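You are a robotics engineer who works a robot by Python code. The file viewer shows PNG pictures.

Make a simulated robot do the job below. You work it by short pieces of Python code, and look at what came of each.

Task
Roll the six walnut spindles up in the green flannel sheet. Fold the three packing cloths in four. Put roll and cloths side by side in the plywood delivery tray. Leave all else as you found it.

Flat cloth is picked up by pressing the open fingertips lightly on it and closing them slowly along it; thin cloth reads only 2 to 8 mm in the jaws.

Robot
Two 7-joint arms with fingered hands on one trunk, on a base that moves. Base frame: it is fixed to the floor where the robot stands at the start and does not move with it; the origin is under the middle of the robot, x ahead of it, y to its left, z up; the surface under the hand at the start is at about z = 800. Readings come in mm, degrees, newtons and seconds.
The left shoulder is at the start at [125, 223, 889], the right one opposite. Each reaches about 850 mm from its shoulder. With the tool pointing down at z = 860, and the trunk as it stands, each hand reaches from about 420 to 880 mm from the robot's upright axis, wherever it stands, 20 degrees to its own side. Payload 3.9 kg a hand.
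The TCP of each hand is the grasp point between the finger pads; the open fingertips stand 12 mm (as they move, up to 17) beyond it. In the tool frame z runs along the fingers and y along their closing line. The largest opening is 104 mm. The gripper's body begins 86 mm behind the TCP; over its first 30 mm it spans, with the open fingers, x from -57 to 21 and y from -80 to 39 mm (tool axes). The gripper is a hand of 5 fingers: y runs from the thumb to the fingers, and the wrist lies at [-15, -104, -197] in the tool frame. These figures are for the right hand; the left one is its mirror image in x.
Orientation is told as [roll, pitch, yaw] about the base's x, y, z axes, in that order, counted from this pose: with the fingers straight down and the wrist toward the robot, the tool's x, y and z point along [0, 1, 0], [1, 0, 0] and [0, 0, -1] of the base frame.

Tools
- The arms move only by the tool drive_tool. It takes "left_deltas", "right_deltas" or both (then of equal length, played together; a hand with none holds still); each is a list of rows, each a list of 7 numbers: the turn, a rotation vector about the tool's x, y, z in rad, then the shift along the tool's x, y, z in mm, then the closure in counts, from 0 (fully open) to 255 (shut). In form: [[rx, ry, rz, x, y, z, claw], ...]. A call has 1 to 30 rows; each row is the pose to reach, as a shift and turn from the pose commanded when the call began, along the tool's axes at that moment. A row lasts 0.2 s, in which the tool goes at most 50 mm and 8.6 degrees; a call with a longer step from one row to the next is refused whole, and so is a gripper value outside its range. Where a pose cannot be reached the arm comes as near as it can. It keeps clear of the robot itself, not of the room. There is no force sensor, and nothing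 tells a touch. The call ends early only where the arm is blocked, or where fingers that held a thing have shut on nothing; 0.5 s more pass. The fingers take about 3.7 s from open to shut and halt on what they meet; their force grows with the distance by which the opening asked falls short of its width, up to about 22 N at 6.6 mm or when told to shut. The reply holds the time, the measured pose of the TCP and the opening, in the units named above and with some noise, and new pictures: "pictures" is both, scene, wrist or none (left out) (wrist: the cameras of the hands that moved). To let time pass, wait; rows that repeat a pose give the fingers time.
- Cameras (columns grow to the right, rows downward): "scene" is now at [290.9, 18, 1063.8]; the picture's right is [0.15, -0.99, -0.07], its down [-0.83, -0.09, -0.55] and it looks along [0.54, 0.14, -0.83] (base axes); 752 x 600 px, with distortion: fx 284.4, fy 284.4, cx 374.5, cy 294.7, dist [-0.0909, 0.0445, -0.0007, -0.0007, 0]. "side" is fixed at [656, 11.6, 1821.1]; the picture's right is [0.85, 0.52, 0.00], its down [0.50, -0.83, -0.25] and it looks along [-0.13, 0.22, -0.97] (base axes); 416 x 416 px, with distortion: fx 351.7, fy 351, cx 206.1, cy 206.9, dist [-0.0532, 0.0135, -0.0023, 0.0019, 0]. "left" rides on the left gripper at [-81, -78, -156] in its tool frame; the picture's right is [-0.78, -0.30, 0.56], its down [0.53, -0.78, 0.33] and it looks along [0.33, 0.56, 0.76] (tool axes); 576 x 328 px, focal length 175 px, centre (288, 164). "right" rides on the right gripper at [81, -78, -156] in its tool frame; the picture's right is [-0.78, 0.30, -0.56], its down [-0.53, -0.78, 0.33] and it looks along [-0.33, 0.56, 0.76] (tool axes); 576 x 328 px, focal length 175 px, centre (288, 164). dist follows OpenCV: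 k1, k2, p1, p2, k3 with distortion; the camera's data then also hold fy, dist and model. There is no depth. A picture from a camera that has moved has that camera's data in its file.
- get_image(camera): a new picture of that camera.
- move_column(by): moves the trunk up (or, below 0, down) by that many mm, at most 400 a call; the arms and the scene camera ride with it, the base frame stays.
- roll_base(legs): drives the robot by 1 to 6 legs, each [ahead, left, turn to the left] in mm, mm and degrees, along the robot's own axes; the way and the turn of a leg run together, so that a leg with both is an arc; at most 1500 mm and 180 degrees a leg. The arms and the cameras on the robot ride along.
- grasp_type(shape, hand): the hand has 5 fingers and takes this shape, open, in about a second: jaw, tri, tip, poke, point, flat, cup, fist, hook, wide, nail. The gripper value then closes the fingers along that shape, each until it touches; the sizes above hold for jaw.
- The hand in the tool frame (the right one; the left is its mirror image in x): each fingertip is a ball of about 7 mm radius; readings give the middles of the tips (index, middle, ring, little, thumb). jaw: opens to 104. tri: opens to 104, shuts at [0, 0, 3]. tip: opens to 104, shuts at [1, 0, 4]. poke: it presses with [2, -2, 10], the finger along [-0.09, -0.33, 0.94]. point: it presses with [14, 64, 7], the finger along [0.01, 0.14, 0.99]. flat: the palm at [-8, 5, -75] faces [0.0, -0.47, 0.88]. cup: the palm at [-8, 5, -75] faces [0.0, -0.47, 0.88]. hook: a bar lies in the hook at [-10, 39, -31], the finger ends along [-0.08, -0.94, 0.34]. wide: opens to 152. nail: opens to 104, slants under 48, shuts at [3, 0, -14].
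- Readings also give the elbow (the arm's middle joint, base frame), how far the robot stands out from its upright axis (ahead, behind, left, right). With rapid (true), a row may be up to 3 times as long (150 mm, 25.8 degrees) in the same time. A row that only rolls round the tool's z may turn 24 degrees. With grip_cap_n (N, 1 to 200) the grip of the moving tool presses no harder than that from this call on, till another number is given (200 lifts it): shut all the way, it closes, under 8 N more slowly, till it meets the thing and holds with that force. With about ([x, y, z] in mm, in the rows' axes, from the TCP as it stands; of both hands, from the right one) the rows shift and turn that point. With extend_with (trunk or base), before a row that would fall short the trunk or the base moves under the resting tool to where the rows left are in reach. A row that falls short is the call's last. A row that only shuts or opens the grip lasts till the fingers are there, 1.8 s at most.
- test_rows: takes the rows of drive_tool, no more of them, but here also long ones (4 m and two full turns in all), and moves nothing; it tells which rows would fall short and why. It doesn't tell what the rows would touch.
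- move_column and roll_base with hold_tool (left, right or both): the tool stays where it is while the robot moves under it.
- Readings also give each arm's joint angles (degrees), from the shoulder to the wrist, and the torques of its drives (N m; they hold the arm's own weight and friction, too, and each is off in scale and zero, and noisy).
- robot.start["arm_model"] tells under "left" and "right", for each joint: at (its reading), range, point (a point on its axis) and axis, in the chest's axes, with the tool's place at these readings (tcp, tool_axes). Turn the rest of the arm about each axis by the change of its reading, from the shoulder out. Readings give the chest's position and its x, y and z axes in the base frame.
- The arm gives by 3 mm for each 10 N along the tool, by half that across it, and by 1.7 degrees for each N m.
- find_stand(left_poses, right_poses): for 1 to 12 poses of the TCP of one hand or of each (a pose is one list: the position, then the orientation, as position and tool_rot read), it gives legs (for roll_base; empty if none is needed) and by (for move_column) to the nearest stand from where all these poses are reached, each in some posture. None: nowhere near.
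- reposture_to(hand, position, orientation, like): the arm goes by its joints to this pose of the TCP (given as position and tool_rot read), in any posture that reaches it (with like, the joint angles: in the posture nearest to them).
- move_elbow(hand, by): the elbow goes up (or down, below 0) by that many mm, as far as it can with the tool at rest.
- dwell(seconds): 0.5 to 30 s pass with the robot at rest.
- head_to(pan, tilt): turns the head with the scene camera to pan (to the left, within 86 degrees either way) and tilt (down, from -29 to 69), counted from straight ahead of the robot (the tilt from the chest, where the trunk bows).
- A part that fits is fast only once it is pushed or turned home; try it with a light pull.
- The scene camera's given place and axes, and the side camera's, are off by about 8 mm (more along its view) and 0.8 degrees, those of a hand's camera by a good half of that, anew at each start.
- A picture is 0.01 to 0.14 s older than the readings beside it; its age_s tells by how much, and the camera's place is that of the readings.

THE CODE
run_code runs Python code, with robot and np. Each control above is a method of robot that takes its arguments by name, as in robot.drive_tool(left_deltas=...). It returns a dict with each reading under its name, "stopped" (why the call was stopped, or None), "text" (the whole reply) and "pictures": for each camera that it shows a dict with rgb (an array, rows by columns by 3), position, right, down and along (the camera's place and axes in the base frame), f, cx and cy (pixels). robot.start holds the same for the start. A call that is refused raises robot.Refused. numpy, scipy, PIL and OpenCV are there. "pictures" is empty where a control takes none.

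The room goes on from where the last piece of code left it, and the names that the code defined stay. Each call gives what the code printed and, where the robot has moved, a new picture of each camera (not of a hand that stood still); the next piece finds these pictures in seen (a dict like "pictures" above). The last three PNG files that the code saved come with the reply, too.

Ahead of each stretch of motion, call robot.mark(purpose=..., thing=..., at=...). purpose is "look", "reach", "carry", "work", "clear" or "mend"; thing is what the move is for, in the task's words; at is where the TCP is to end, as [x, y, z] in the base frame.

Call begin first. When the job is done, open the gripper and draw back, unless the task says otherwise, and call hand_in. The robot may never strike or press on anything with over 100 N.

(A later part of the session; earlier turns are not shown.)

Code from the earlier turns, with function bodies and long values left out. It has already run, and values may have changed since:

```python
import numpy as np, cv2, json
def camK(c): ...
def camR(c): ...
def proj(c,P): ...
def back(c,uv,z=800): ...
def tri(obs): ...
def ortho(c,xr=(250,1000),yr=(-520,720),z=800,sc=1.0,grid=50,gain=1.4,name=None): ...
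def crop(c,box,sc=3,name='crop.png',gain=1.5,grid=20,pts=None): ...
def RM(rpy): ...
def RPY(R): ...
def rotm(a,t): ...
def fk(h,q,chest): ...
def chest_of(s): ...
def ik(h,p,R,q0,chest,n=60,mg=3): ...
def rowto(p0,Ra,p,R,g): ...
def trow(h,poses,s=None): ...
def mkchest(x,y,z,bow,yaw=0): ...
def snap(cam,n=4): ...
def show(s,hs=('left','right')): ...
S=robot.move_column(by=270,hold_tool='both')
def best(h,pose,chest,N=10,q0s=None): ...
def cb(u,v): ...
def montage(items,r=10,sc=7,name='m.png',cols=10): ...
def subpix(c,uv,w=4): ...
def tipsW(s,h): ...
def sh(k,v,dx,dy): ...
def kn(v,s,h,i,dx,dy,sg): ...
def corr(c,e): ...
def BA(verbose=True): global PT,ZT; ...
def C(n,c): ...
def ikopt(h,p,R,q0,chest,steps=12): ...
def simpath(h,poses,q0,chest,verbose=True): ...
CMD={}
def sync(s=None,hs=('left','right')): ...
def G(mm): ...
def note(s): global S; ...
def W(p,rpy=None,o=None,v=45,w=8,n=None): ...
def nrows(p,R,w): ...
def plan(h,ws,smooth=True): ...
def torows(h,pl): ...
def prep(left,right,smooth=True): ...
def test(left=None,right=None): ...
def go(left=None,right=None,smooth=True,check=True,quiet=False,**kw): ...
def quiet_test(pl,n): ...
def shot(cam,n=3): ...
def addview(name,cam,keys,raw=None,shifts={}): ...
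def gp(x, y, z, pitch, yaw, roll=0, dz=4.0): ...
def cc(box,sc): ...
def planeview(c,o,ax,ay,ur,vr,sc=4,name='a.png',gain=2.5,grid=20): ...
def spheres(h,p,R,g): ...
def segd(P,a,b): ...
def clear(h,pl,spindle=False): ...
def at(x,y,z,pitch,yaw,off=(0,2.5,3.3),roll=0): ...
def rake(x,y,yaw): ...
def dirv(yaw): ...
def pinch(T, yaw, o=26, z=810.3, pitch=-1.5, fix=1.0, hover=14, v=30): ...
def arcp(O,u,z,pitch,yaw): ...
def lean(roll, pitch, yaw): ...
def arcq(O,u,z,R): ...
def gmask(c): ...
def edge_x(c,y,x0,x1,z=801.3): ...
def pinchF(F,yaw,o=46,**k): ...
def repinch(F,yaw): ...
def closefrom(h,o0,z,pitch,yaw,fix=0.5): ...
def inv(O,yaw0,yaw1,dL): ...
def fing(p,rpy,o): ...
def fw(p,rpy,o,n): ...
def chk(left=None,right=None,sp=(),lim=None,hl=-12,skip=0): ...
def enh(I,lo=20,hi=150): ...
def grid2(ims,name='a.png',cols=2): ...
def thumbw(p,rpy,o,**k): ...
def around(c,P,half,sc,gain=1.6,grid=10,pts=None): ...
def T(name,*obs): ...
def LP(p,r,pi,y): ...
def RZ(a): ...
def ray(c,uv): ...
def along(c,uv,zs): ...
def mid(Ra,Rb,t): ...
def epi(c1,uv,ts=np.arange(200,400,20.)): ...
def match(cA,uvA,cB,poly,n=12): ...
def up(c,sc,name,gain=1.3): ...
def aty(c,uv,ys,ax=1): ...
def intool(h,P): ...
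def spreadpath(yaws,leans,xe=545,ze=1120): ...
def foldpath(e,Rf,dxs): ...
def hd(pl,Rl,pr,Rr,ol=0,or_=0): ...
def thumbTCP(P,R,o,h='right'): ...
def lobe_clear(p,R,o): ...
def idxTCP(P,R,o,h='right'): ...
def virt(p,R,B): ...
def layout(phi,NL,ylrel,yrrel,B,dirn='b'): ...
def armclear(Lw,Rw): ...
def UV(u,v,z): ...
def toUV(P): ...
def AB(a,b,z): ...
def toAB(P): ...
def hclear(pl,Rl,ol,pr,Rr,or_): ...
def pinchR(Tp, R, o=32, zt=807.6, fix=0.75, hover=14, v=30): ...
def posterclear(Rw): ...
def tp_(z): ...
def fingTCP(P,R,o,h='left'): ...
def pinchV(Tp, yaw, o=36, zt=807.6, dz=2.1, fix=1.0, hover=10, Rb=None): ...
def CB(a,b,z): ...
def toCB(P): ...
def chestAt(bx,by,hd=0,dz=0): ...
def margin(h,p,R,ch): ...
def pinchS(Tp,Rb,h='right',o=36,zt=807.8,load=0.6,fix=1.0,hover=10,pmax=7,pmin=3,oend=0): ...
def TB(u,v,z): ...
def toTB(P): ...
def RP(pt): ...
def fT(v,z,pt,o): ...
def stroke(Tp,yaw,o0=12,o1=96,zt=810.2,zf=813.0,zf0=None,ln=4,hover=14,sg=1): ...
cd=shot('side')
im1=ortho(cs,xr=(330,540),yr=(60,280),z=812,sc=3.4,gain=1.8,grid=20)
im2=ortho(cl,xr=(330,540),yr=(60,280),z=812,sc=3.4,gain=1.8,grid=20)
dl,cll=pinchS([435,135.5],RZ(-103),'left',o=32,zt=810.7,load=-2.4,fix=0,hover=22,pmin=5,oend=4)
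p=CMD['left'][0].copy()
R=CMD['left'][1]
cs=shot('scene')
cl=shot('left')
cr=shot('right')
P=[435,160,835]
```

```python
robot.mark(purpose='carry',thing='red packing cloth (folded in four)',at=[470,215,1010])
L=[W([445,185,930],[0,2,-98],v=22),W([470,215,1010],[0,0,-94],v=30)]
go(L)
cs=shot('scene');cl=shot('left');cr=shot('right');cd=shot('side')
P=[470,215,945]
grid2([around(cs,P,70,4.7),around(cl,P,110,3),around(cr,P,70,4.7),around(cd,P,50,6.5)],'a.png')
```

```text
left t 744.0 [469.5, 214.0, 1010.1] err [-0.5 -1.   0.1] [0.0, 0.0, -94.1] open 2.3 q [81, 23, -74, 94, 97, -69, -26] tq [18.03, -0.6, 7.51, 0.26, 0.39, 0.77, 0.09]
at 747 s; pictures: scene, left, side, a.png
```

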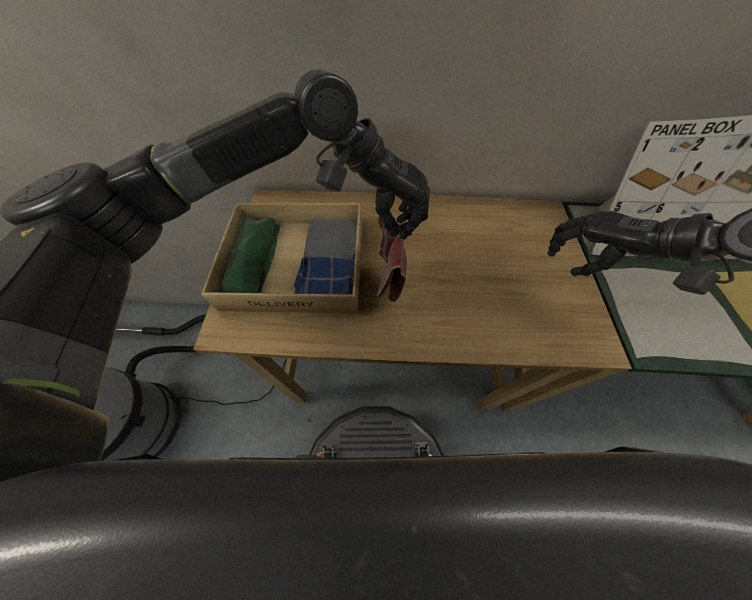

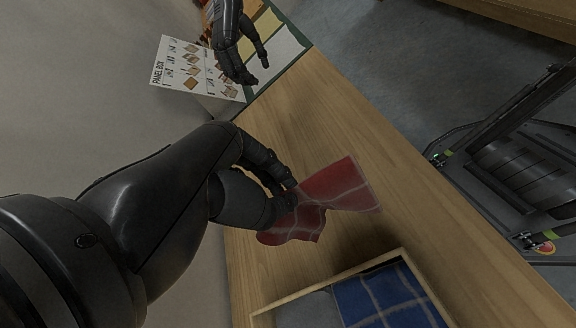

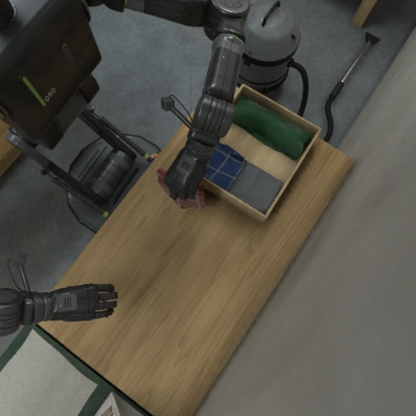

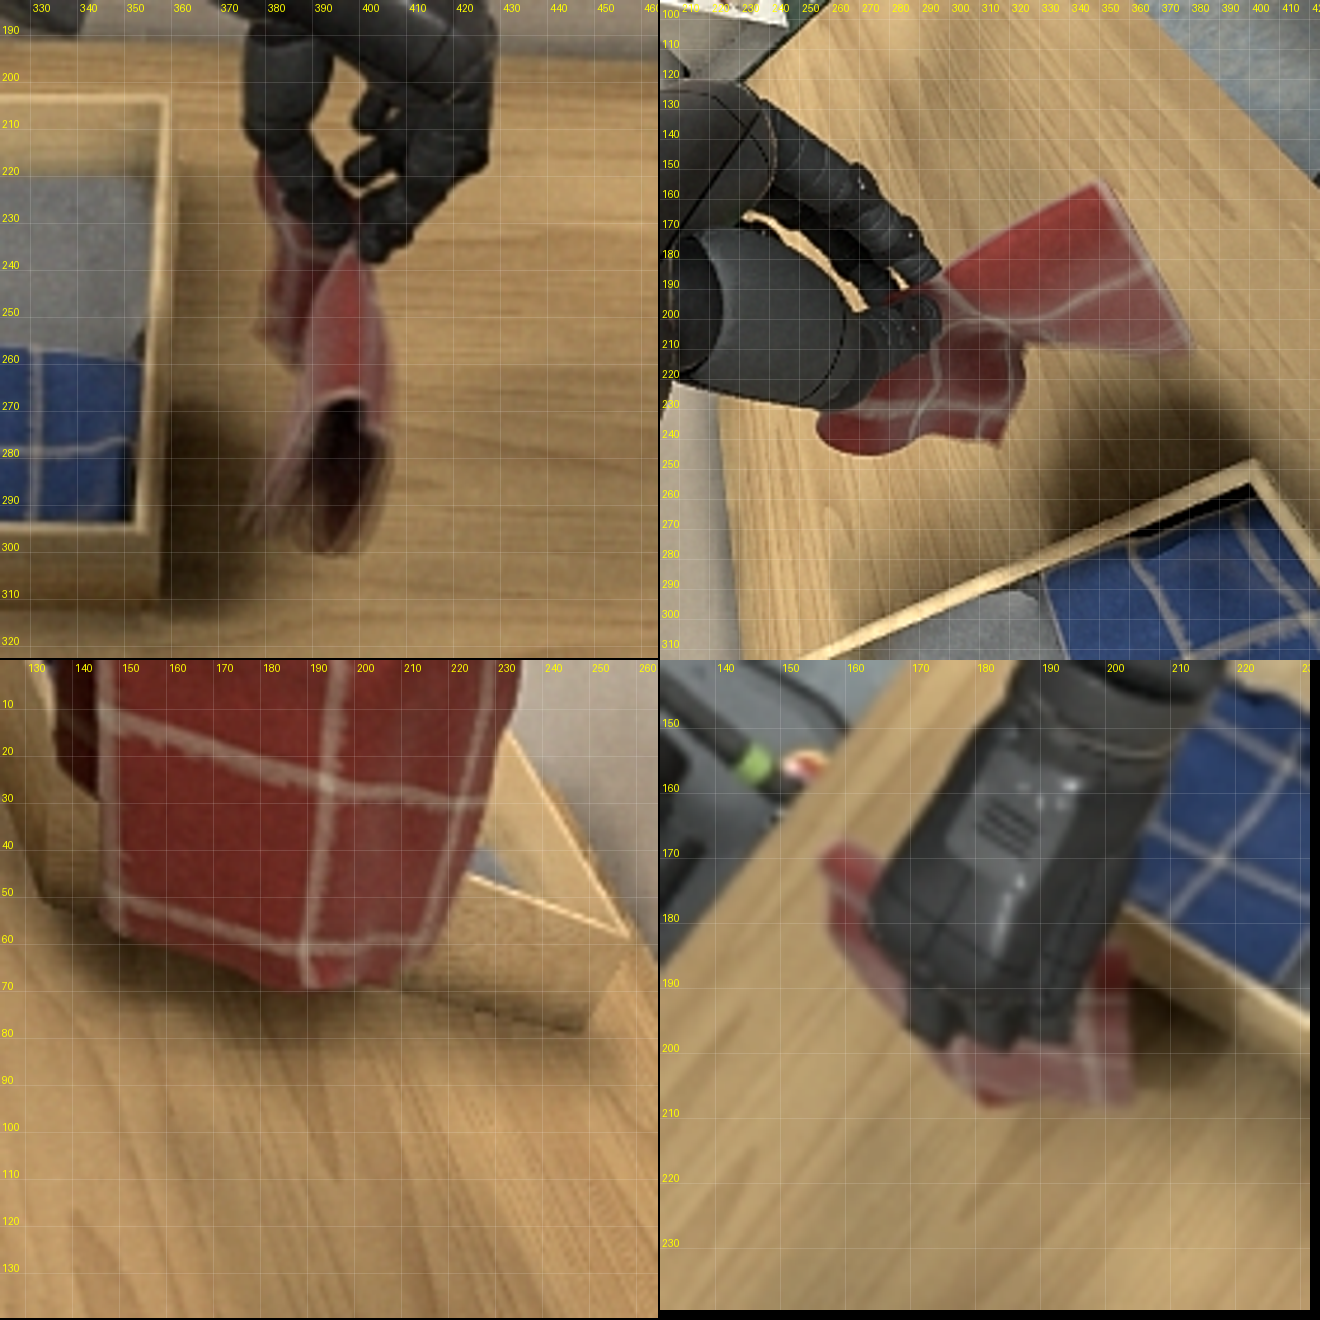

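```python
cs=shot('scene',4);cl=shot('left');cr=shot('right');cd=shot('side',4)
im1=ortho(cs,xr=(390,720),yr=(270,640),z=815,sc=2,gain=1.8,grid=50)
im2=ortho(cd,xr=(390,720),yr=(270,640),z=815,sc=2,gain=1.6,grid=50)
grid2([im1,im2],'b.png')
P=[470,215,945]
grid2([around(cs,P,60,5.5),around(cl,P,90,3.6),around(cr,P,70,4.7),crop(cs,(195,195,370,320),sc=4,name=None,gain=1.8,grid=10)],'a.png')
```

```text
at 747 s; pictures: b.png, a.png
```

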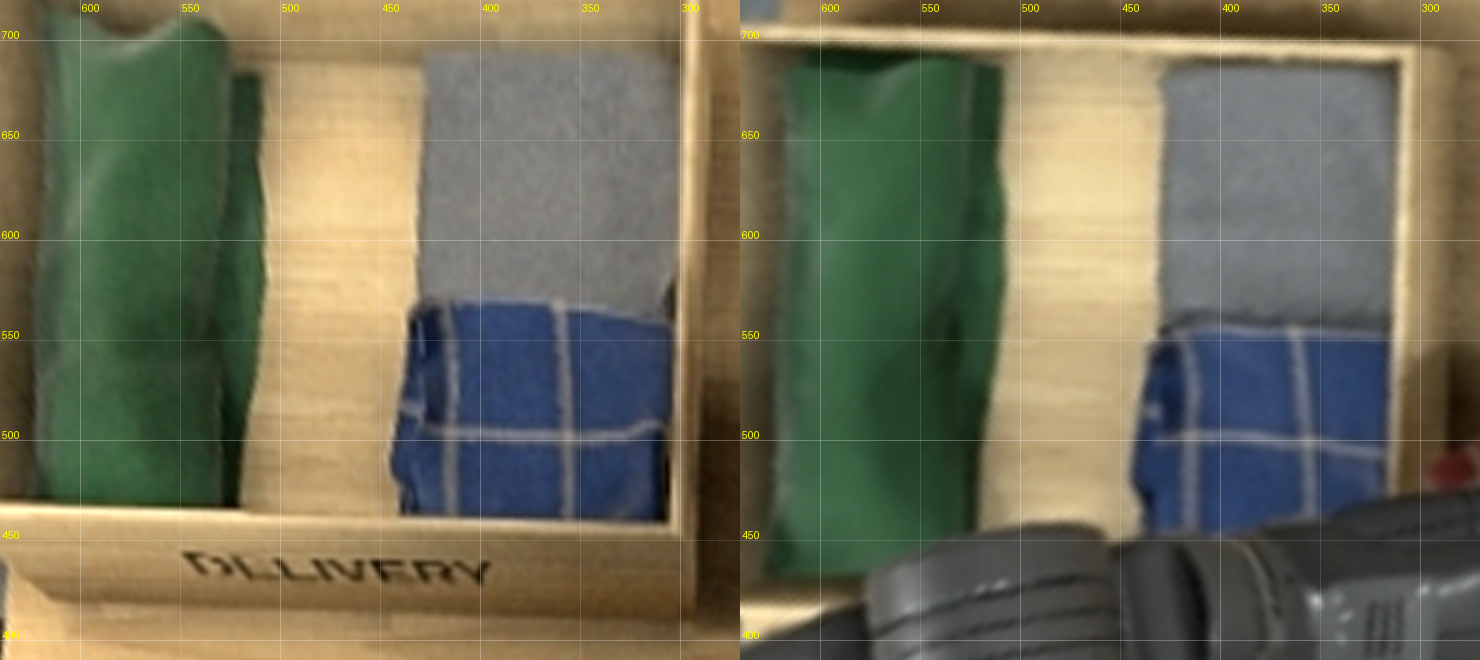

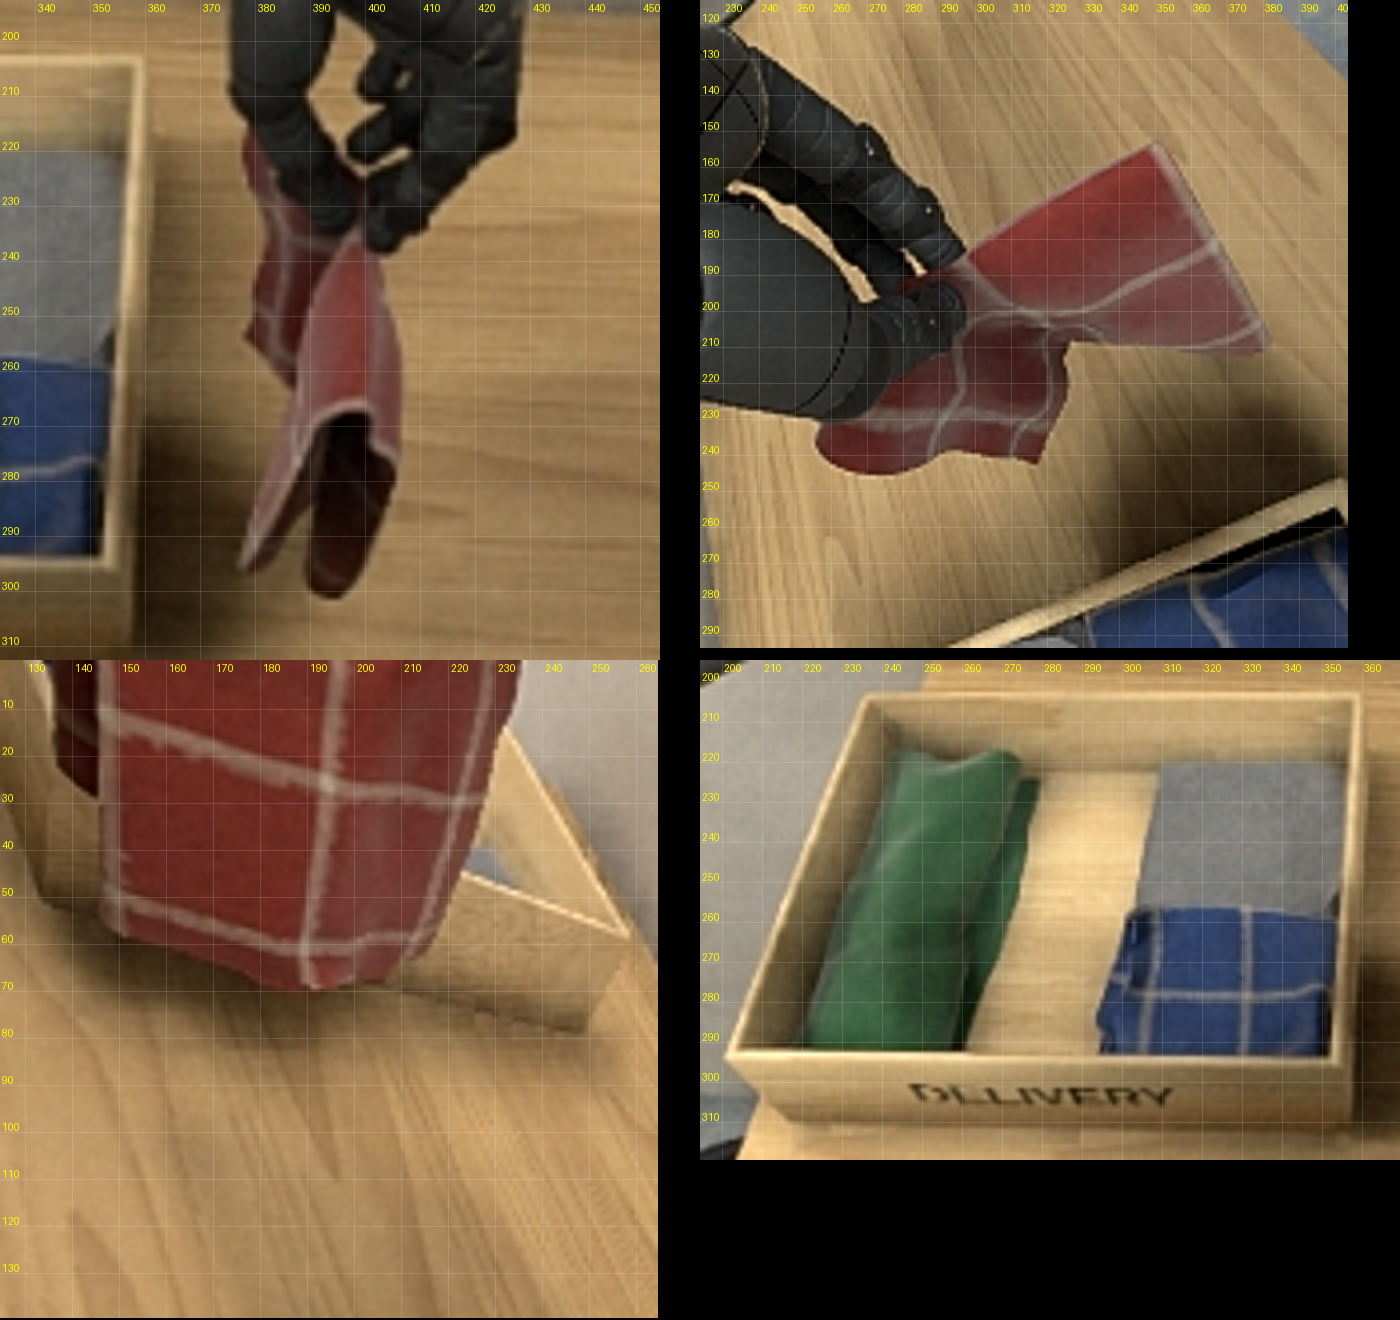

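```python
p0=np.array(S['left_position'])
for n_,ob in [('near crease',[(cs,(396,266)),(cl,(349,153))]),('near bot thumb',[(cs,(378,296)),(cl,(382,208)),(cr,(137,22))]),('near bot finger',[(cs,(394,301)),(cr,(150,58))]),('far bot thumb',[(cs,(378,254)),(cl,(317,242))]),('far crease',[(cs,(378,217)),(cl,(256,236))])]:
    P=T(n_,*ob);print('   rel',(P-p0).round(0))
for uv in [(191,69),(212,66),(227,30),(234,0)]:
    r=ray(cr,uv)[0];
    for y in (205,220,235):
        t=(y-cr['position'][1])/r[1];print(uv,y,(cr['position']+r*t-p0).round(0),end=' | ')
    print()
print(TB(0,0,0),TB(265,0,0),TB(265,314,0),TB(0,314,0))
# roll and grey edges from scene + side
im=grid2([around(cd,[600,480,820],55,6,pts=None),crop(cs,(215,200,325,310),sc=6,name=None,gain=1.8,grid=10)],'a.png')
```

```text
near crease [ 395.1  218.6 1009.8] [2.1, 2.1]
   rel [-74.   5.  -0.]
near bot thumb [407.2 247.6 886.8] [2.3, 1.7, 1.2]
   rel [ -62.   34. -123.]
near bot finger [417.6 212.8 851.8] [0.2, 0.2]
   rel [ -52.   -1. -158.]
far bot thumb [509.9 245.8 894.8] [0.7, 0.7]
   rel [  40.   32. -115.]
far crease [ 498.   244.5 1025.9] [7.9, 7.9]
   rel [29. 31. 16.]
(191, 69) 205 [  13.   -9. -156.] | (191, 69) 220 [  21.    6. -168.] | (191, 69) 235 [  29.   21. -179.] | 
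(212, 66) 205 [  50.   -9. -139.] | (212, 66) 220 [  60.    6. -149.] | (212, 66) 235 [  69.   21. -159.] | 
(227, 30) 205 [ 51.  -9. -61.] | (227, 30) 220 [ 61.   6. -67.] | (227, 30) 235 [ 71.  21. -74.] | 
(234, 0) 205 [ 44.  -9. -14.] | (234, 0) 220 [ 53.   6. -19.] | (234, 0) 235 [ 63.  21. -23.] | 
[423. 298.   0.] [687.88336293 290.13844532   0.        ] [697.19856357 604.00024139   0.        ] [432.31520064 611.86179608   0.        ]
at 747 s; pictures: a.png
```

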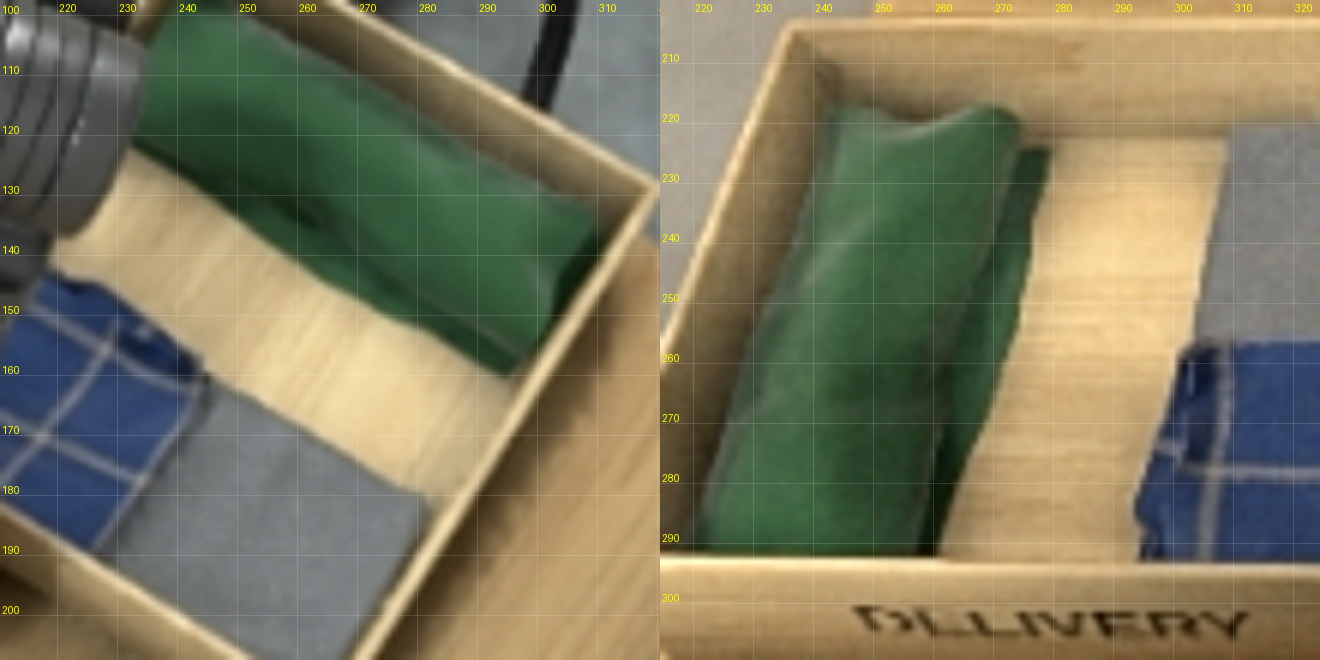

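```python
L=[W([485,232,1052],[0,0,-93],v=30),W([525,340,1060],[0,0,-92],v=32),W([560,500,1050],[0,0,-92],v=30),W([567,572,1030],[0,0,-92],v=18)]
print(chk(L,None))
for w in L: print(margin('left',w['p'],w['R'],chest_of(S)))
L2=L+[W([566,560,1008],[0,0,-92],v=10),W([565,522,990],[0,0,-92],v=12),W([564,486,947],[0,0,-92]),W([563,445,900],[0,0,-92]),W([562,435,835],[0,0,-92])]
print(chk(L2,None))
print(robot.start['arm_model']['left'])
```

```text
left {'tray': (147.6, 17), 'wall': (210.8, 17), 'table': (208.8, 1)}
hands 263 
17 rows: every row is in reach
True
48
42
31
26
left {'tray': (75.8, 30), 'wall': (207.8, 28), 'table': (23.3, 30)}
hands 263 
30 rows: every row is in reach
True
{'at': [154.38, 83.1, -75.55, 108.7, 96.04, -106.55, 26.62], 'range': [[-66.0, 170.0], [-23.0, 147.0], [-147.0, 147.0], [2.0, 144.0], [-164.0, 164.0], [-115.0, 115.0], [-172.0, 172.0]], 'point': [[37.2, 152.2, 0.1], [37.2, 221.7, 0.2], [42.2, 319.3, 11.0], [57.7, 544.5, 55.7], [75.5, 521.0, 150.0], [108.8, 432.7, 332.6], [157.1, 432.9, 306.3]], 'axis': [[0.0006, -1.0, -0.0014], [-0.9029, -0.0011, 0.4299], [-0.051, -0.9926, -0.1099], [0.9808, -0.0291, -0.1927], [-0.1618, 0.4296, -0.8884], [-0.2113, -0.8945, -0.394], [-0.8779, -0.0036, 0.4788]], 'slides': [False, False, False, False, False, False, False], 'tcp': [285.4, 418.4, 196.1], 'tool_axes': [[-0.0037, 1.0, 0.0007], [0.9107, 0.0031, 0.413], [0.413, 0.0021, -0.9108]]}
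at 747 s; pictures: scene, side
```

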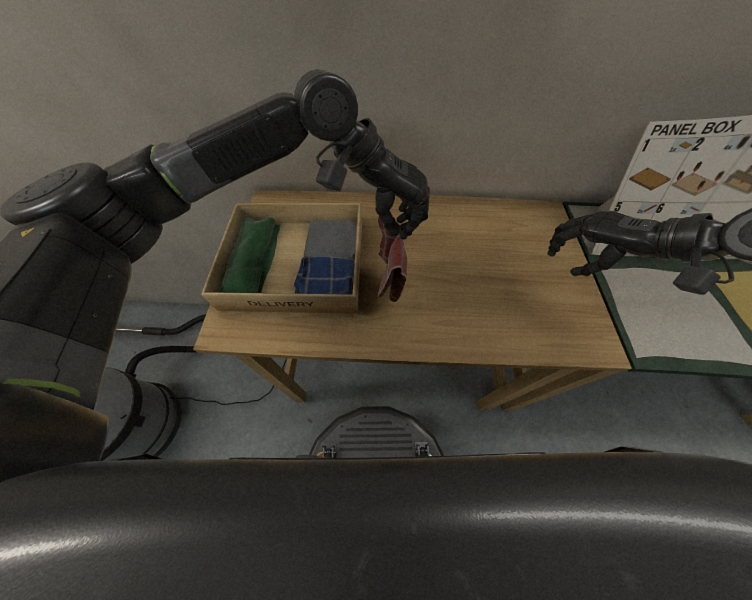

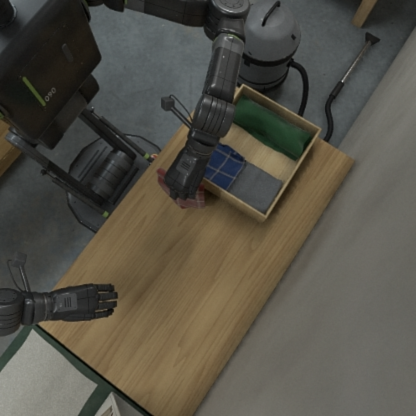

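```python
robot.mark(purpose='carry',thing='red packing cloth (folded in four)',at=[567,572,1032])
L=[W([487,236,1055],[0,0,-93],v=24),W([525,340,1063],[0,0,-92],v=28),W([560,495,1054],[0,0,-92],v=26),W([566,555,1040],[0,0,-92],v=16),W([567,572,1032],[0,0,-92],v=7)]
go(L)
import time;time.sleep(1.0)
cs=shot('scene',4);cl=shot('left');cd=shot('side',4)
P=[560,570,920]
grid2([around(cs,P,70,4.7),around(cl,P,100,3.3),around(cd,P,55,6)],'a.png')
```

```text
left t 752.0 [566.9, 571.4, 1032.6] err [-0.1 -0.6  0.6] [-0.1, 0.0, -92.0] open 2.3 q [82, 48, -64, 62, 112, -95, -75] tq [17.76, 1.31, 6.2, 0.58, 0.7, 0.21, 0.04]
at 754 s; pictures: scene, left, side, a.png
```

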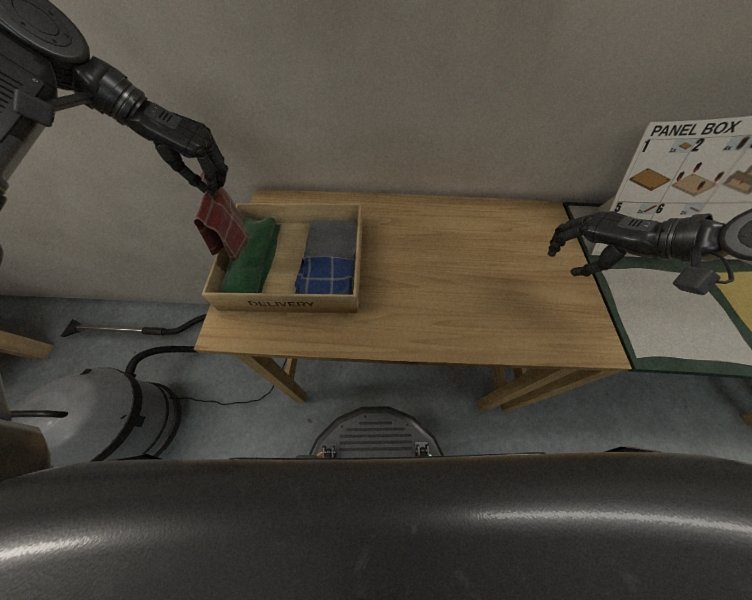

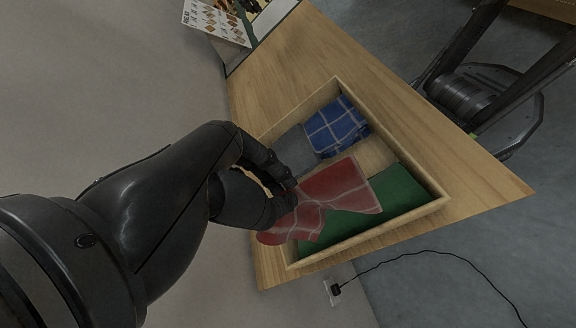

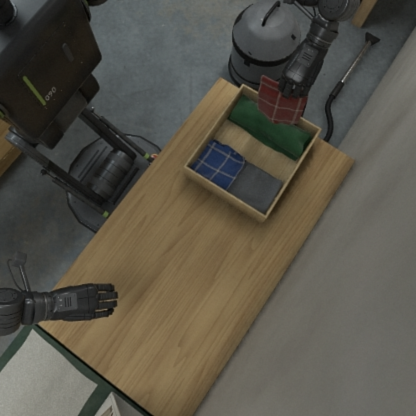

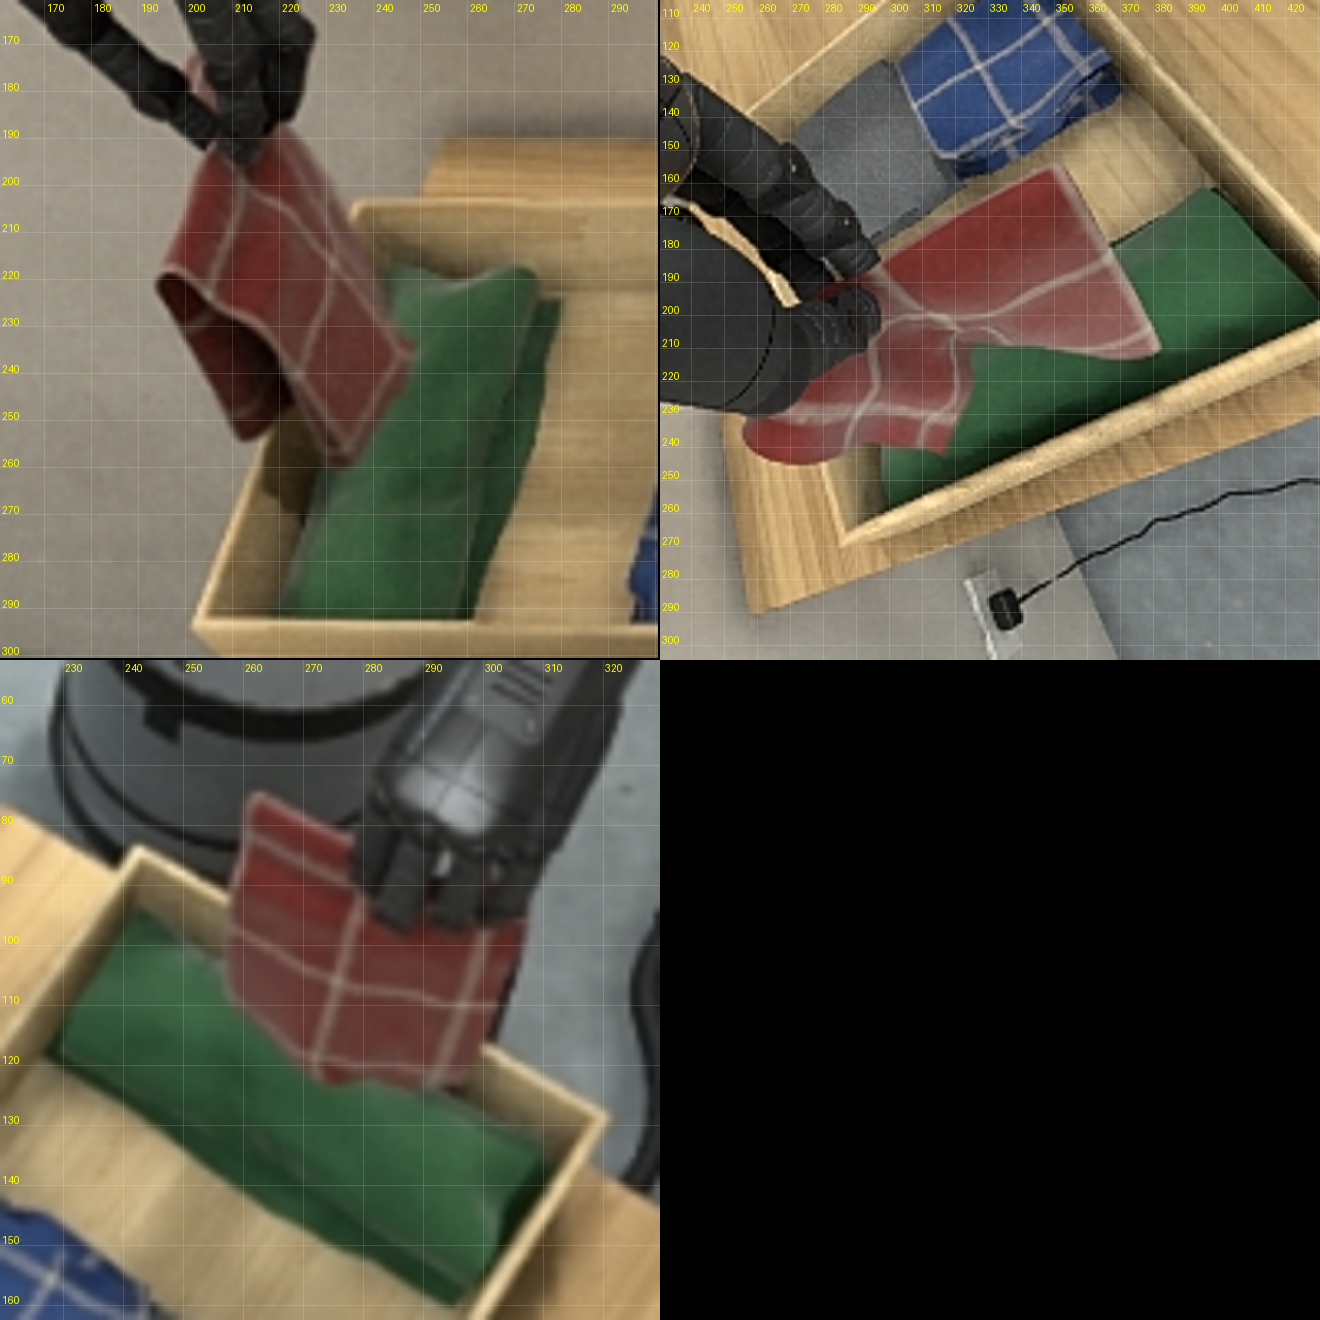

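```python
p0=np.array(S['left_position'])
for n_,ob in [('near crease',[(cs,(196,219)),(cl,(350,154)),(cd,(262,75))]),('near bot thumb',[(cs,(212,254)),(cl,(382,210))]),('near bot finger',[(cs,(234,260)),(cd,(258,108))]),('mid bot finger',[(cs,(247.5,243)),(cd,(273,123))]),('far bot finger',[(cs,(248,234)),(cd,(296,124))]),('cross',[(cs,(231,218)),(cd,(275,107))]),('far bot thumb',[(cl,(317,242)),(cs,(228,226))])]:
    P=T(n_,*ob);print('   rel',(P-p0).round(0))
T('roll far right top',(cs,(271,218)),(cd,(301,148)))
T('tail far',(cs,(279,224)),(cd,(295,160)))
T('roll near right',(cl,(398,161)),(cd,(229,118)))
T('rim far left',(cs,(236,204)),(cd,(320,129)),(cl,(285,270)))
T('rim near left',(cs,(202,293)),(cd,(242,84)),(cl,(448,199)))
cr=shot('right')
grid2([crop(cs,(215,205,300,295),sc=8,name=None,gain=2.4,grid=10),crop(cd,(222,90,315,170),sc=8,name=None,gain=2.2,grid=10)],'a.png')
```

```text
near crease [ 493.5  571.9 1027.4] [2.0, 1.7, 2.1]
   rel [-73.   1.  -5.]
near bot thumb [504.5 604.5 910.4] [1.7, 1.7]
   rel [ -62.   33. -122.]
near bot finger [510.8 568.5 881.9] [0.3, 0.3]
   rel [ -56.   -3. -151.]
mid bot finger [571.9 556.3 868. ] [0.3, 0.3]
   rel [   5.  -15. -165.]
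far bot finger [632.2 591.7 841.1] [12.9, 12.9]
   rel [  65.   20. -192.]
cross [561.1 552.8 959.2] [1.5, 1.5]
   rel [ -6. -19. -73.]
far bot thumb [613.8 603.2 888.8] [4.5, 4.5]
   rel [  47.   32. -144.]
roll far right top [682.2 533.4 843.8] [7.2, 7.2]
tail far [686.1 513.1 813. ] [0.7, 0.7]
roll near right [436.  528.2 815.2] [3.0, 3.0]
rim far left [703.9 614.3 872. ] [0.6, 2.6, 2.2]
rim near left [428.3 622.1 874. ] [1.7, 2.3, 1.8]
at 754 s; pictures: a.png
```

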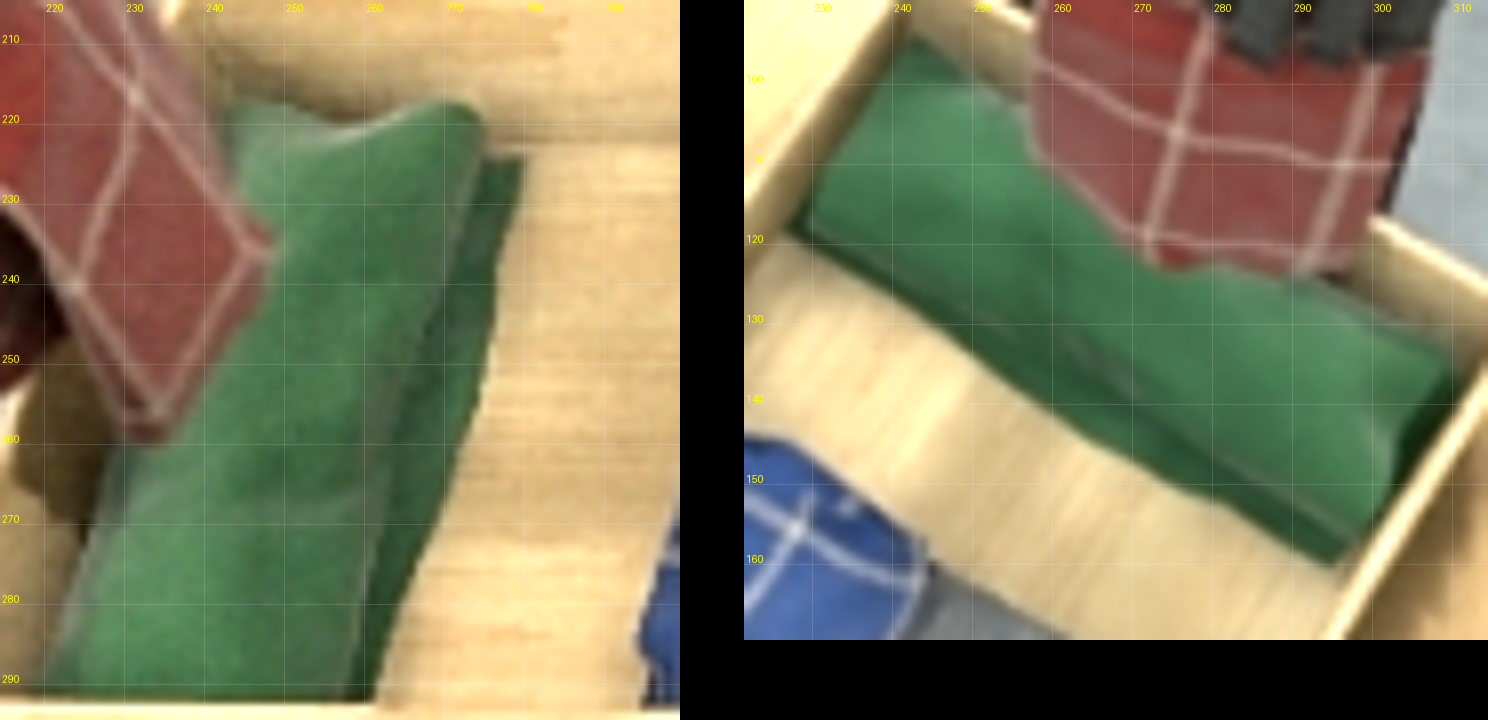

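```python
robot.mark(purpose='carry',thing='red packing cloth (folded in four)',at=[565,530,980])
L=[W([567,584,1022],[0,0,-92],v=7),W([567,570,1002],[0,0,-92],v=7),W([566,548,987],[0,0,-92],v=7),W([565,530,980],[0,0,-92],v=6)]
go(L)
cs=shot('scene',4);cl=shot('left');cd=shot('side',4)
P=[555,545,890]
grid2([around(cs,P,55,6),around(cl,P,90,3.6),around(cd,P,45,7.3)],'a.png')
```

```text
left t 757.8 [565.0, 529.3, 980.4] err [ 0.  -0.7  0.4] [0.0, 0.0, -92.0] open 2.3 q [75, 47, -64, 68, 110, -88, -72] tq [16.93, 2.1, 6.58, 1.04, 0.64, 0.38, 0.09]
at 758 s; pictures: scene, left, side, a.png
```

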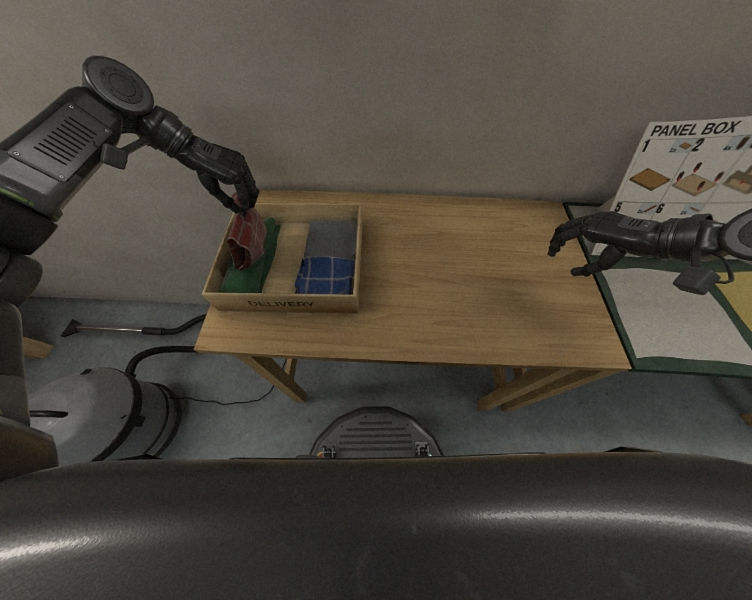

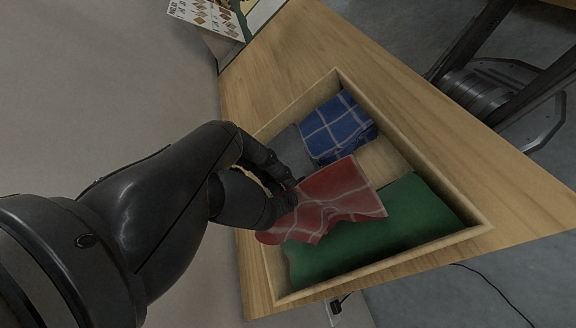

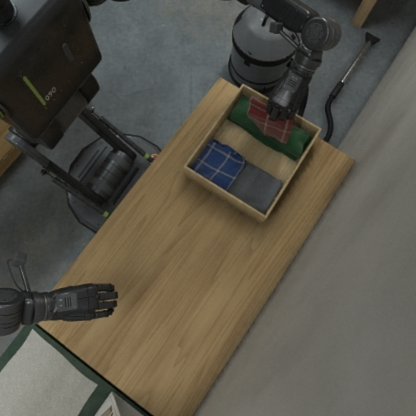

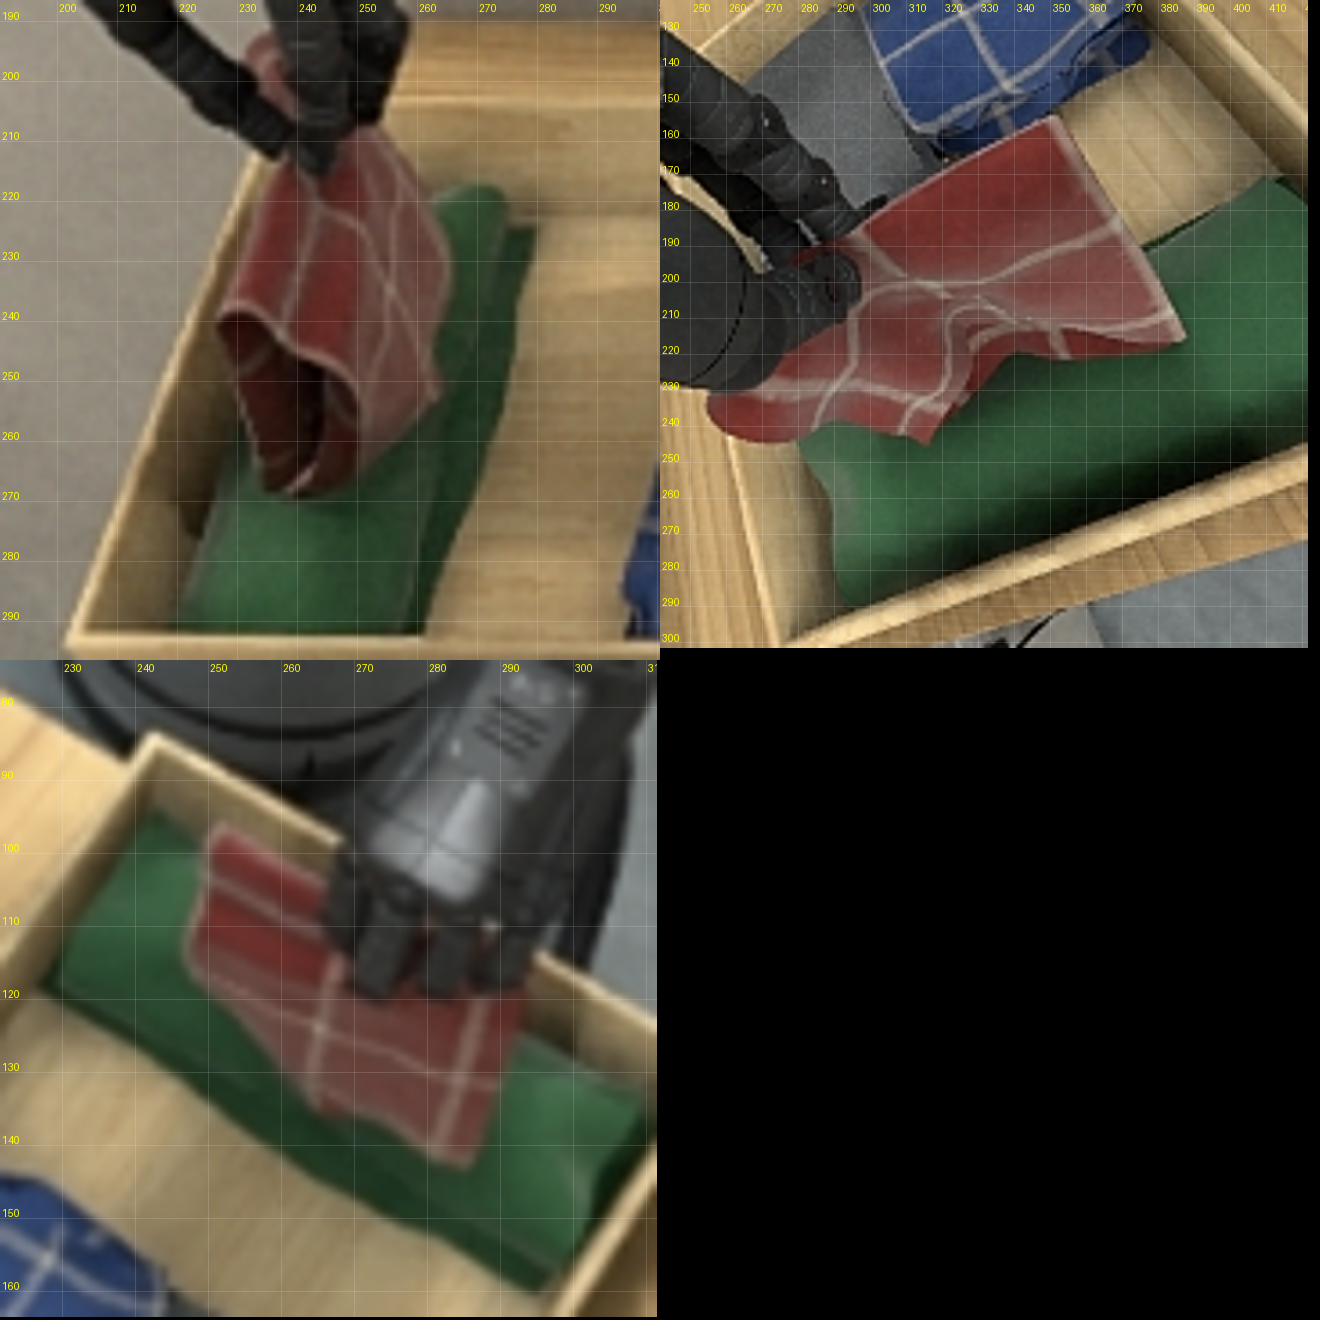

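```python
p0=np.array(S['left_position'])
for n_,ob in [('near bot thumb',[(cs,(236,268)),(cl,(386,216))]),('mid bot finger',[(cs,(263,252)),(cd,(265.5,136.5))]),('far bot finger',[(cs,(264,232)),(cd,(286,143))]),('cross',[(cs,(256,235)),(cd,(265,124))])]:
    P=T(n_,*ob);print('   rel',(P-p0).round(0))
cs=shot('scene',8);cd=shot('side',8)
grid2([crop(cs,(220,200,285,280),sc=10,name=None,gain=2.6,grid=10),crop(cd,(238,90,305,155),sc=11,name=None,gain=2.2,grid=10)],'a.png')
crop(cl,(280,170,400,260),sc=10,name='b.png',gain=2.2,grid=10)
```

```text
near bot thumb [502.8 572.  860.4] [1.9, 1.9]
   rel [ -62.   43. -120.]
mid bot finger [571.1 526.7 832.9] [2.7, 2.7]
   rel [   6.   -3. -147.]
far bot finger [635.7 537.3 836.1] [1.0, 1.0]
   rel [  71.    8. -144.]
cross [557.5 517.3 910.5] [0.2, 0.2]
   rel [ -7. -12. -70.]
at 758 s; pictures: a.png, b.png
```

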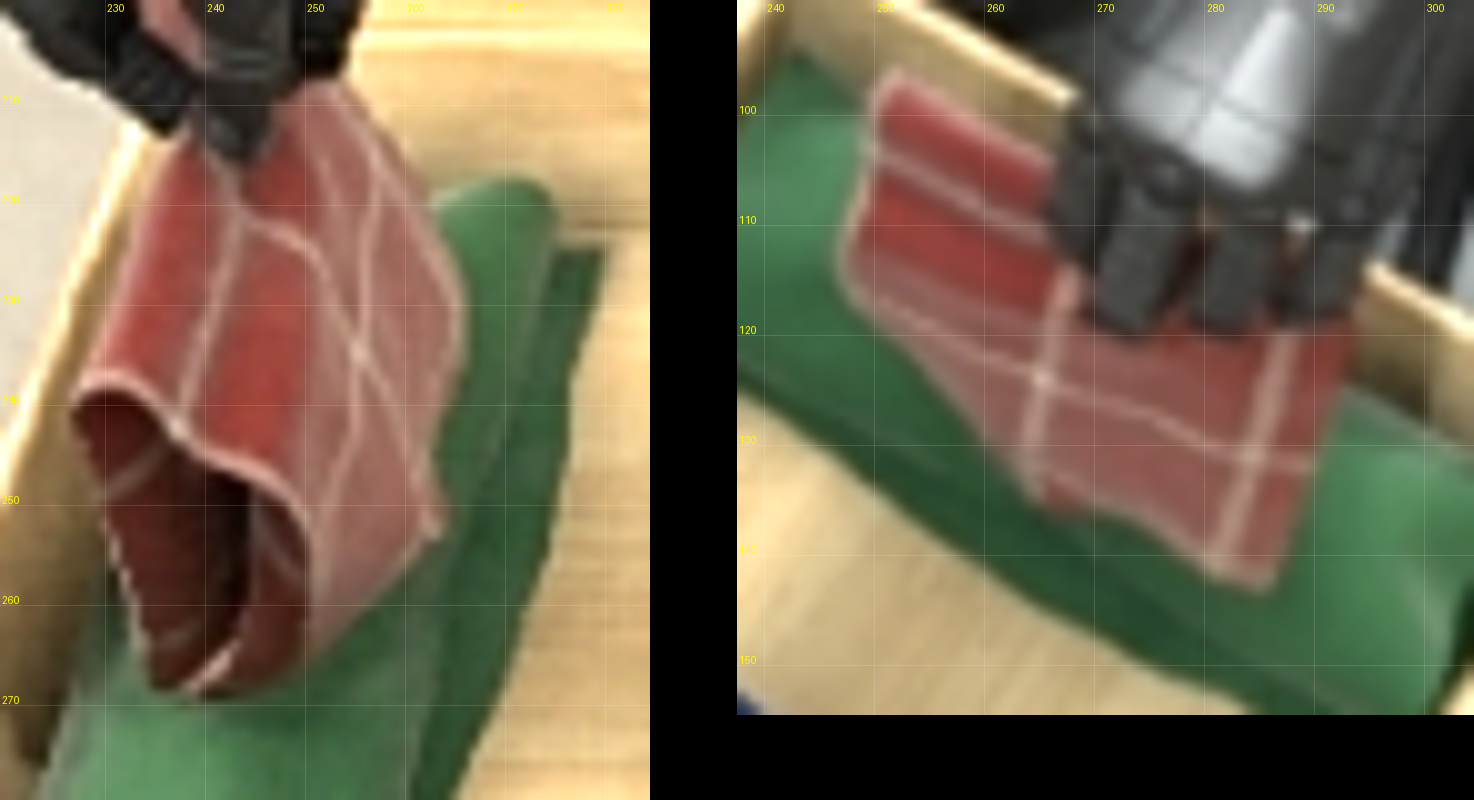

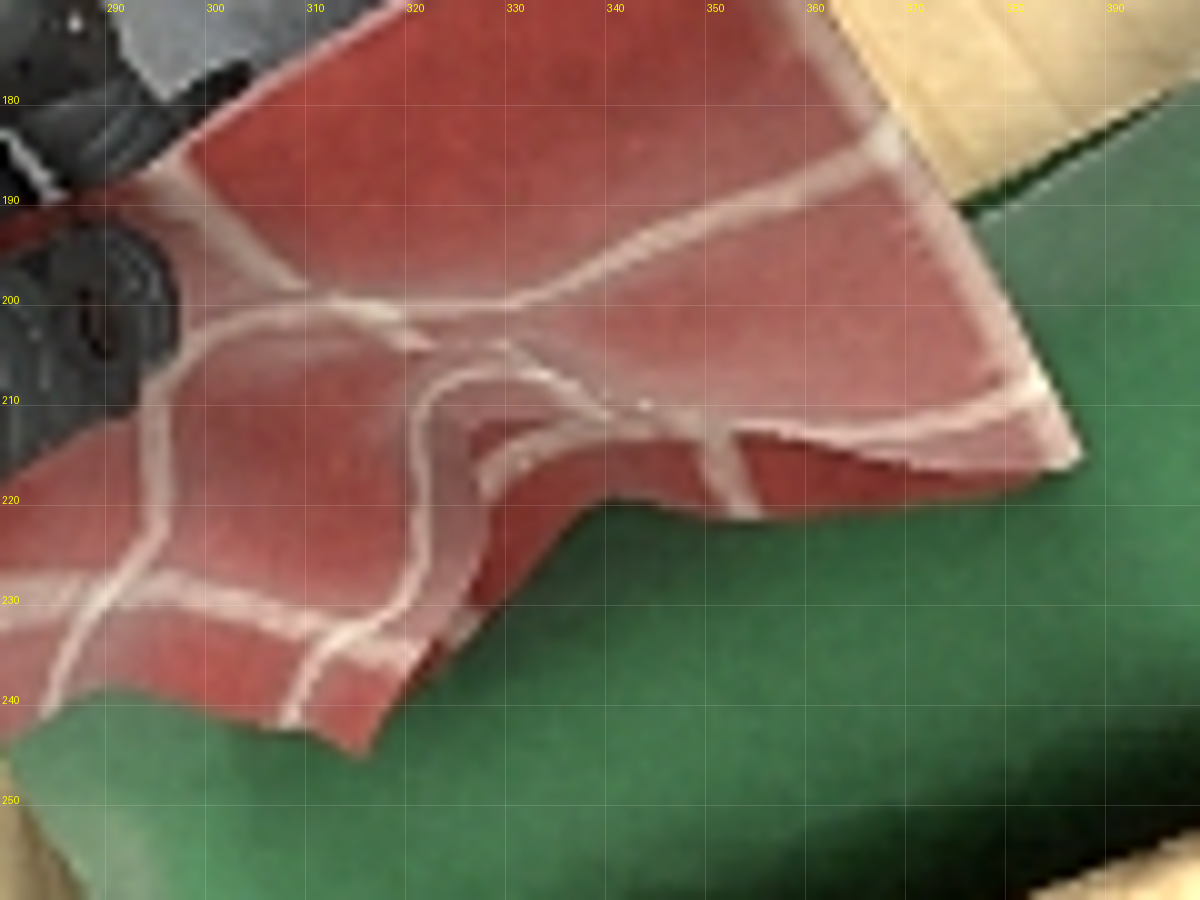

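```python
robot.mark(purpose='carry',thing='red packing cloth (folded in four)',at=[565,522,960])
L=[W([566,546,994],[0,0,-92],v=10),W([566,564,994],[0,0,-92],v=8),W([566,555,977],[0,0,-92],v=6),W([565,540,966],[0,0,-92],v=6),W([565,522,960],[0,0,-92],v=6)]
go(L)
cs=shot('scene',6);cl=shot('left');cd=shot('side',6)
grid2([crop(cs,(220,200,295,285),sc=9,name=None,gain=2.6,grid=10),crop(cd,(232,90,305,160),sc=10,name=None,gain=2.2,grid=10)],'a.png')
crop(cl,(260,140,420,280),sc=7,name='b.png',gain=2.2,grid=10)
```

```text
left t 762.4 [565.6, 520.8, 960.4] err [ 0.6 -1.2  0.4] [-0.1, 0.1, -92.0] open 2.3 q [74, 46, -65, 68, 110, -85, -73] tq [16.77, 2.9, 6.79, 1.12, 0.74, 0.36, 0.09]
at 763 s; pictures: scene, left, side, a.png, b.png
```

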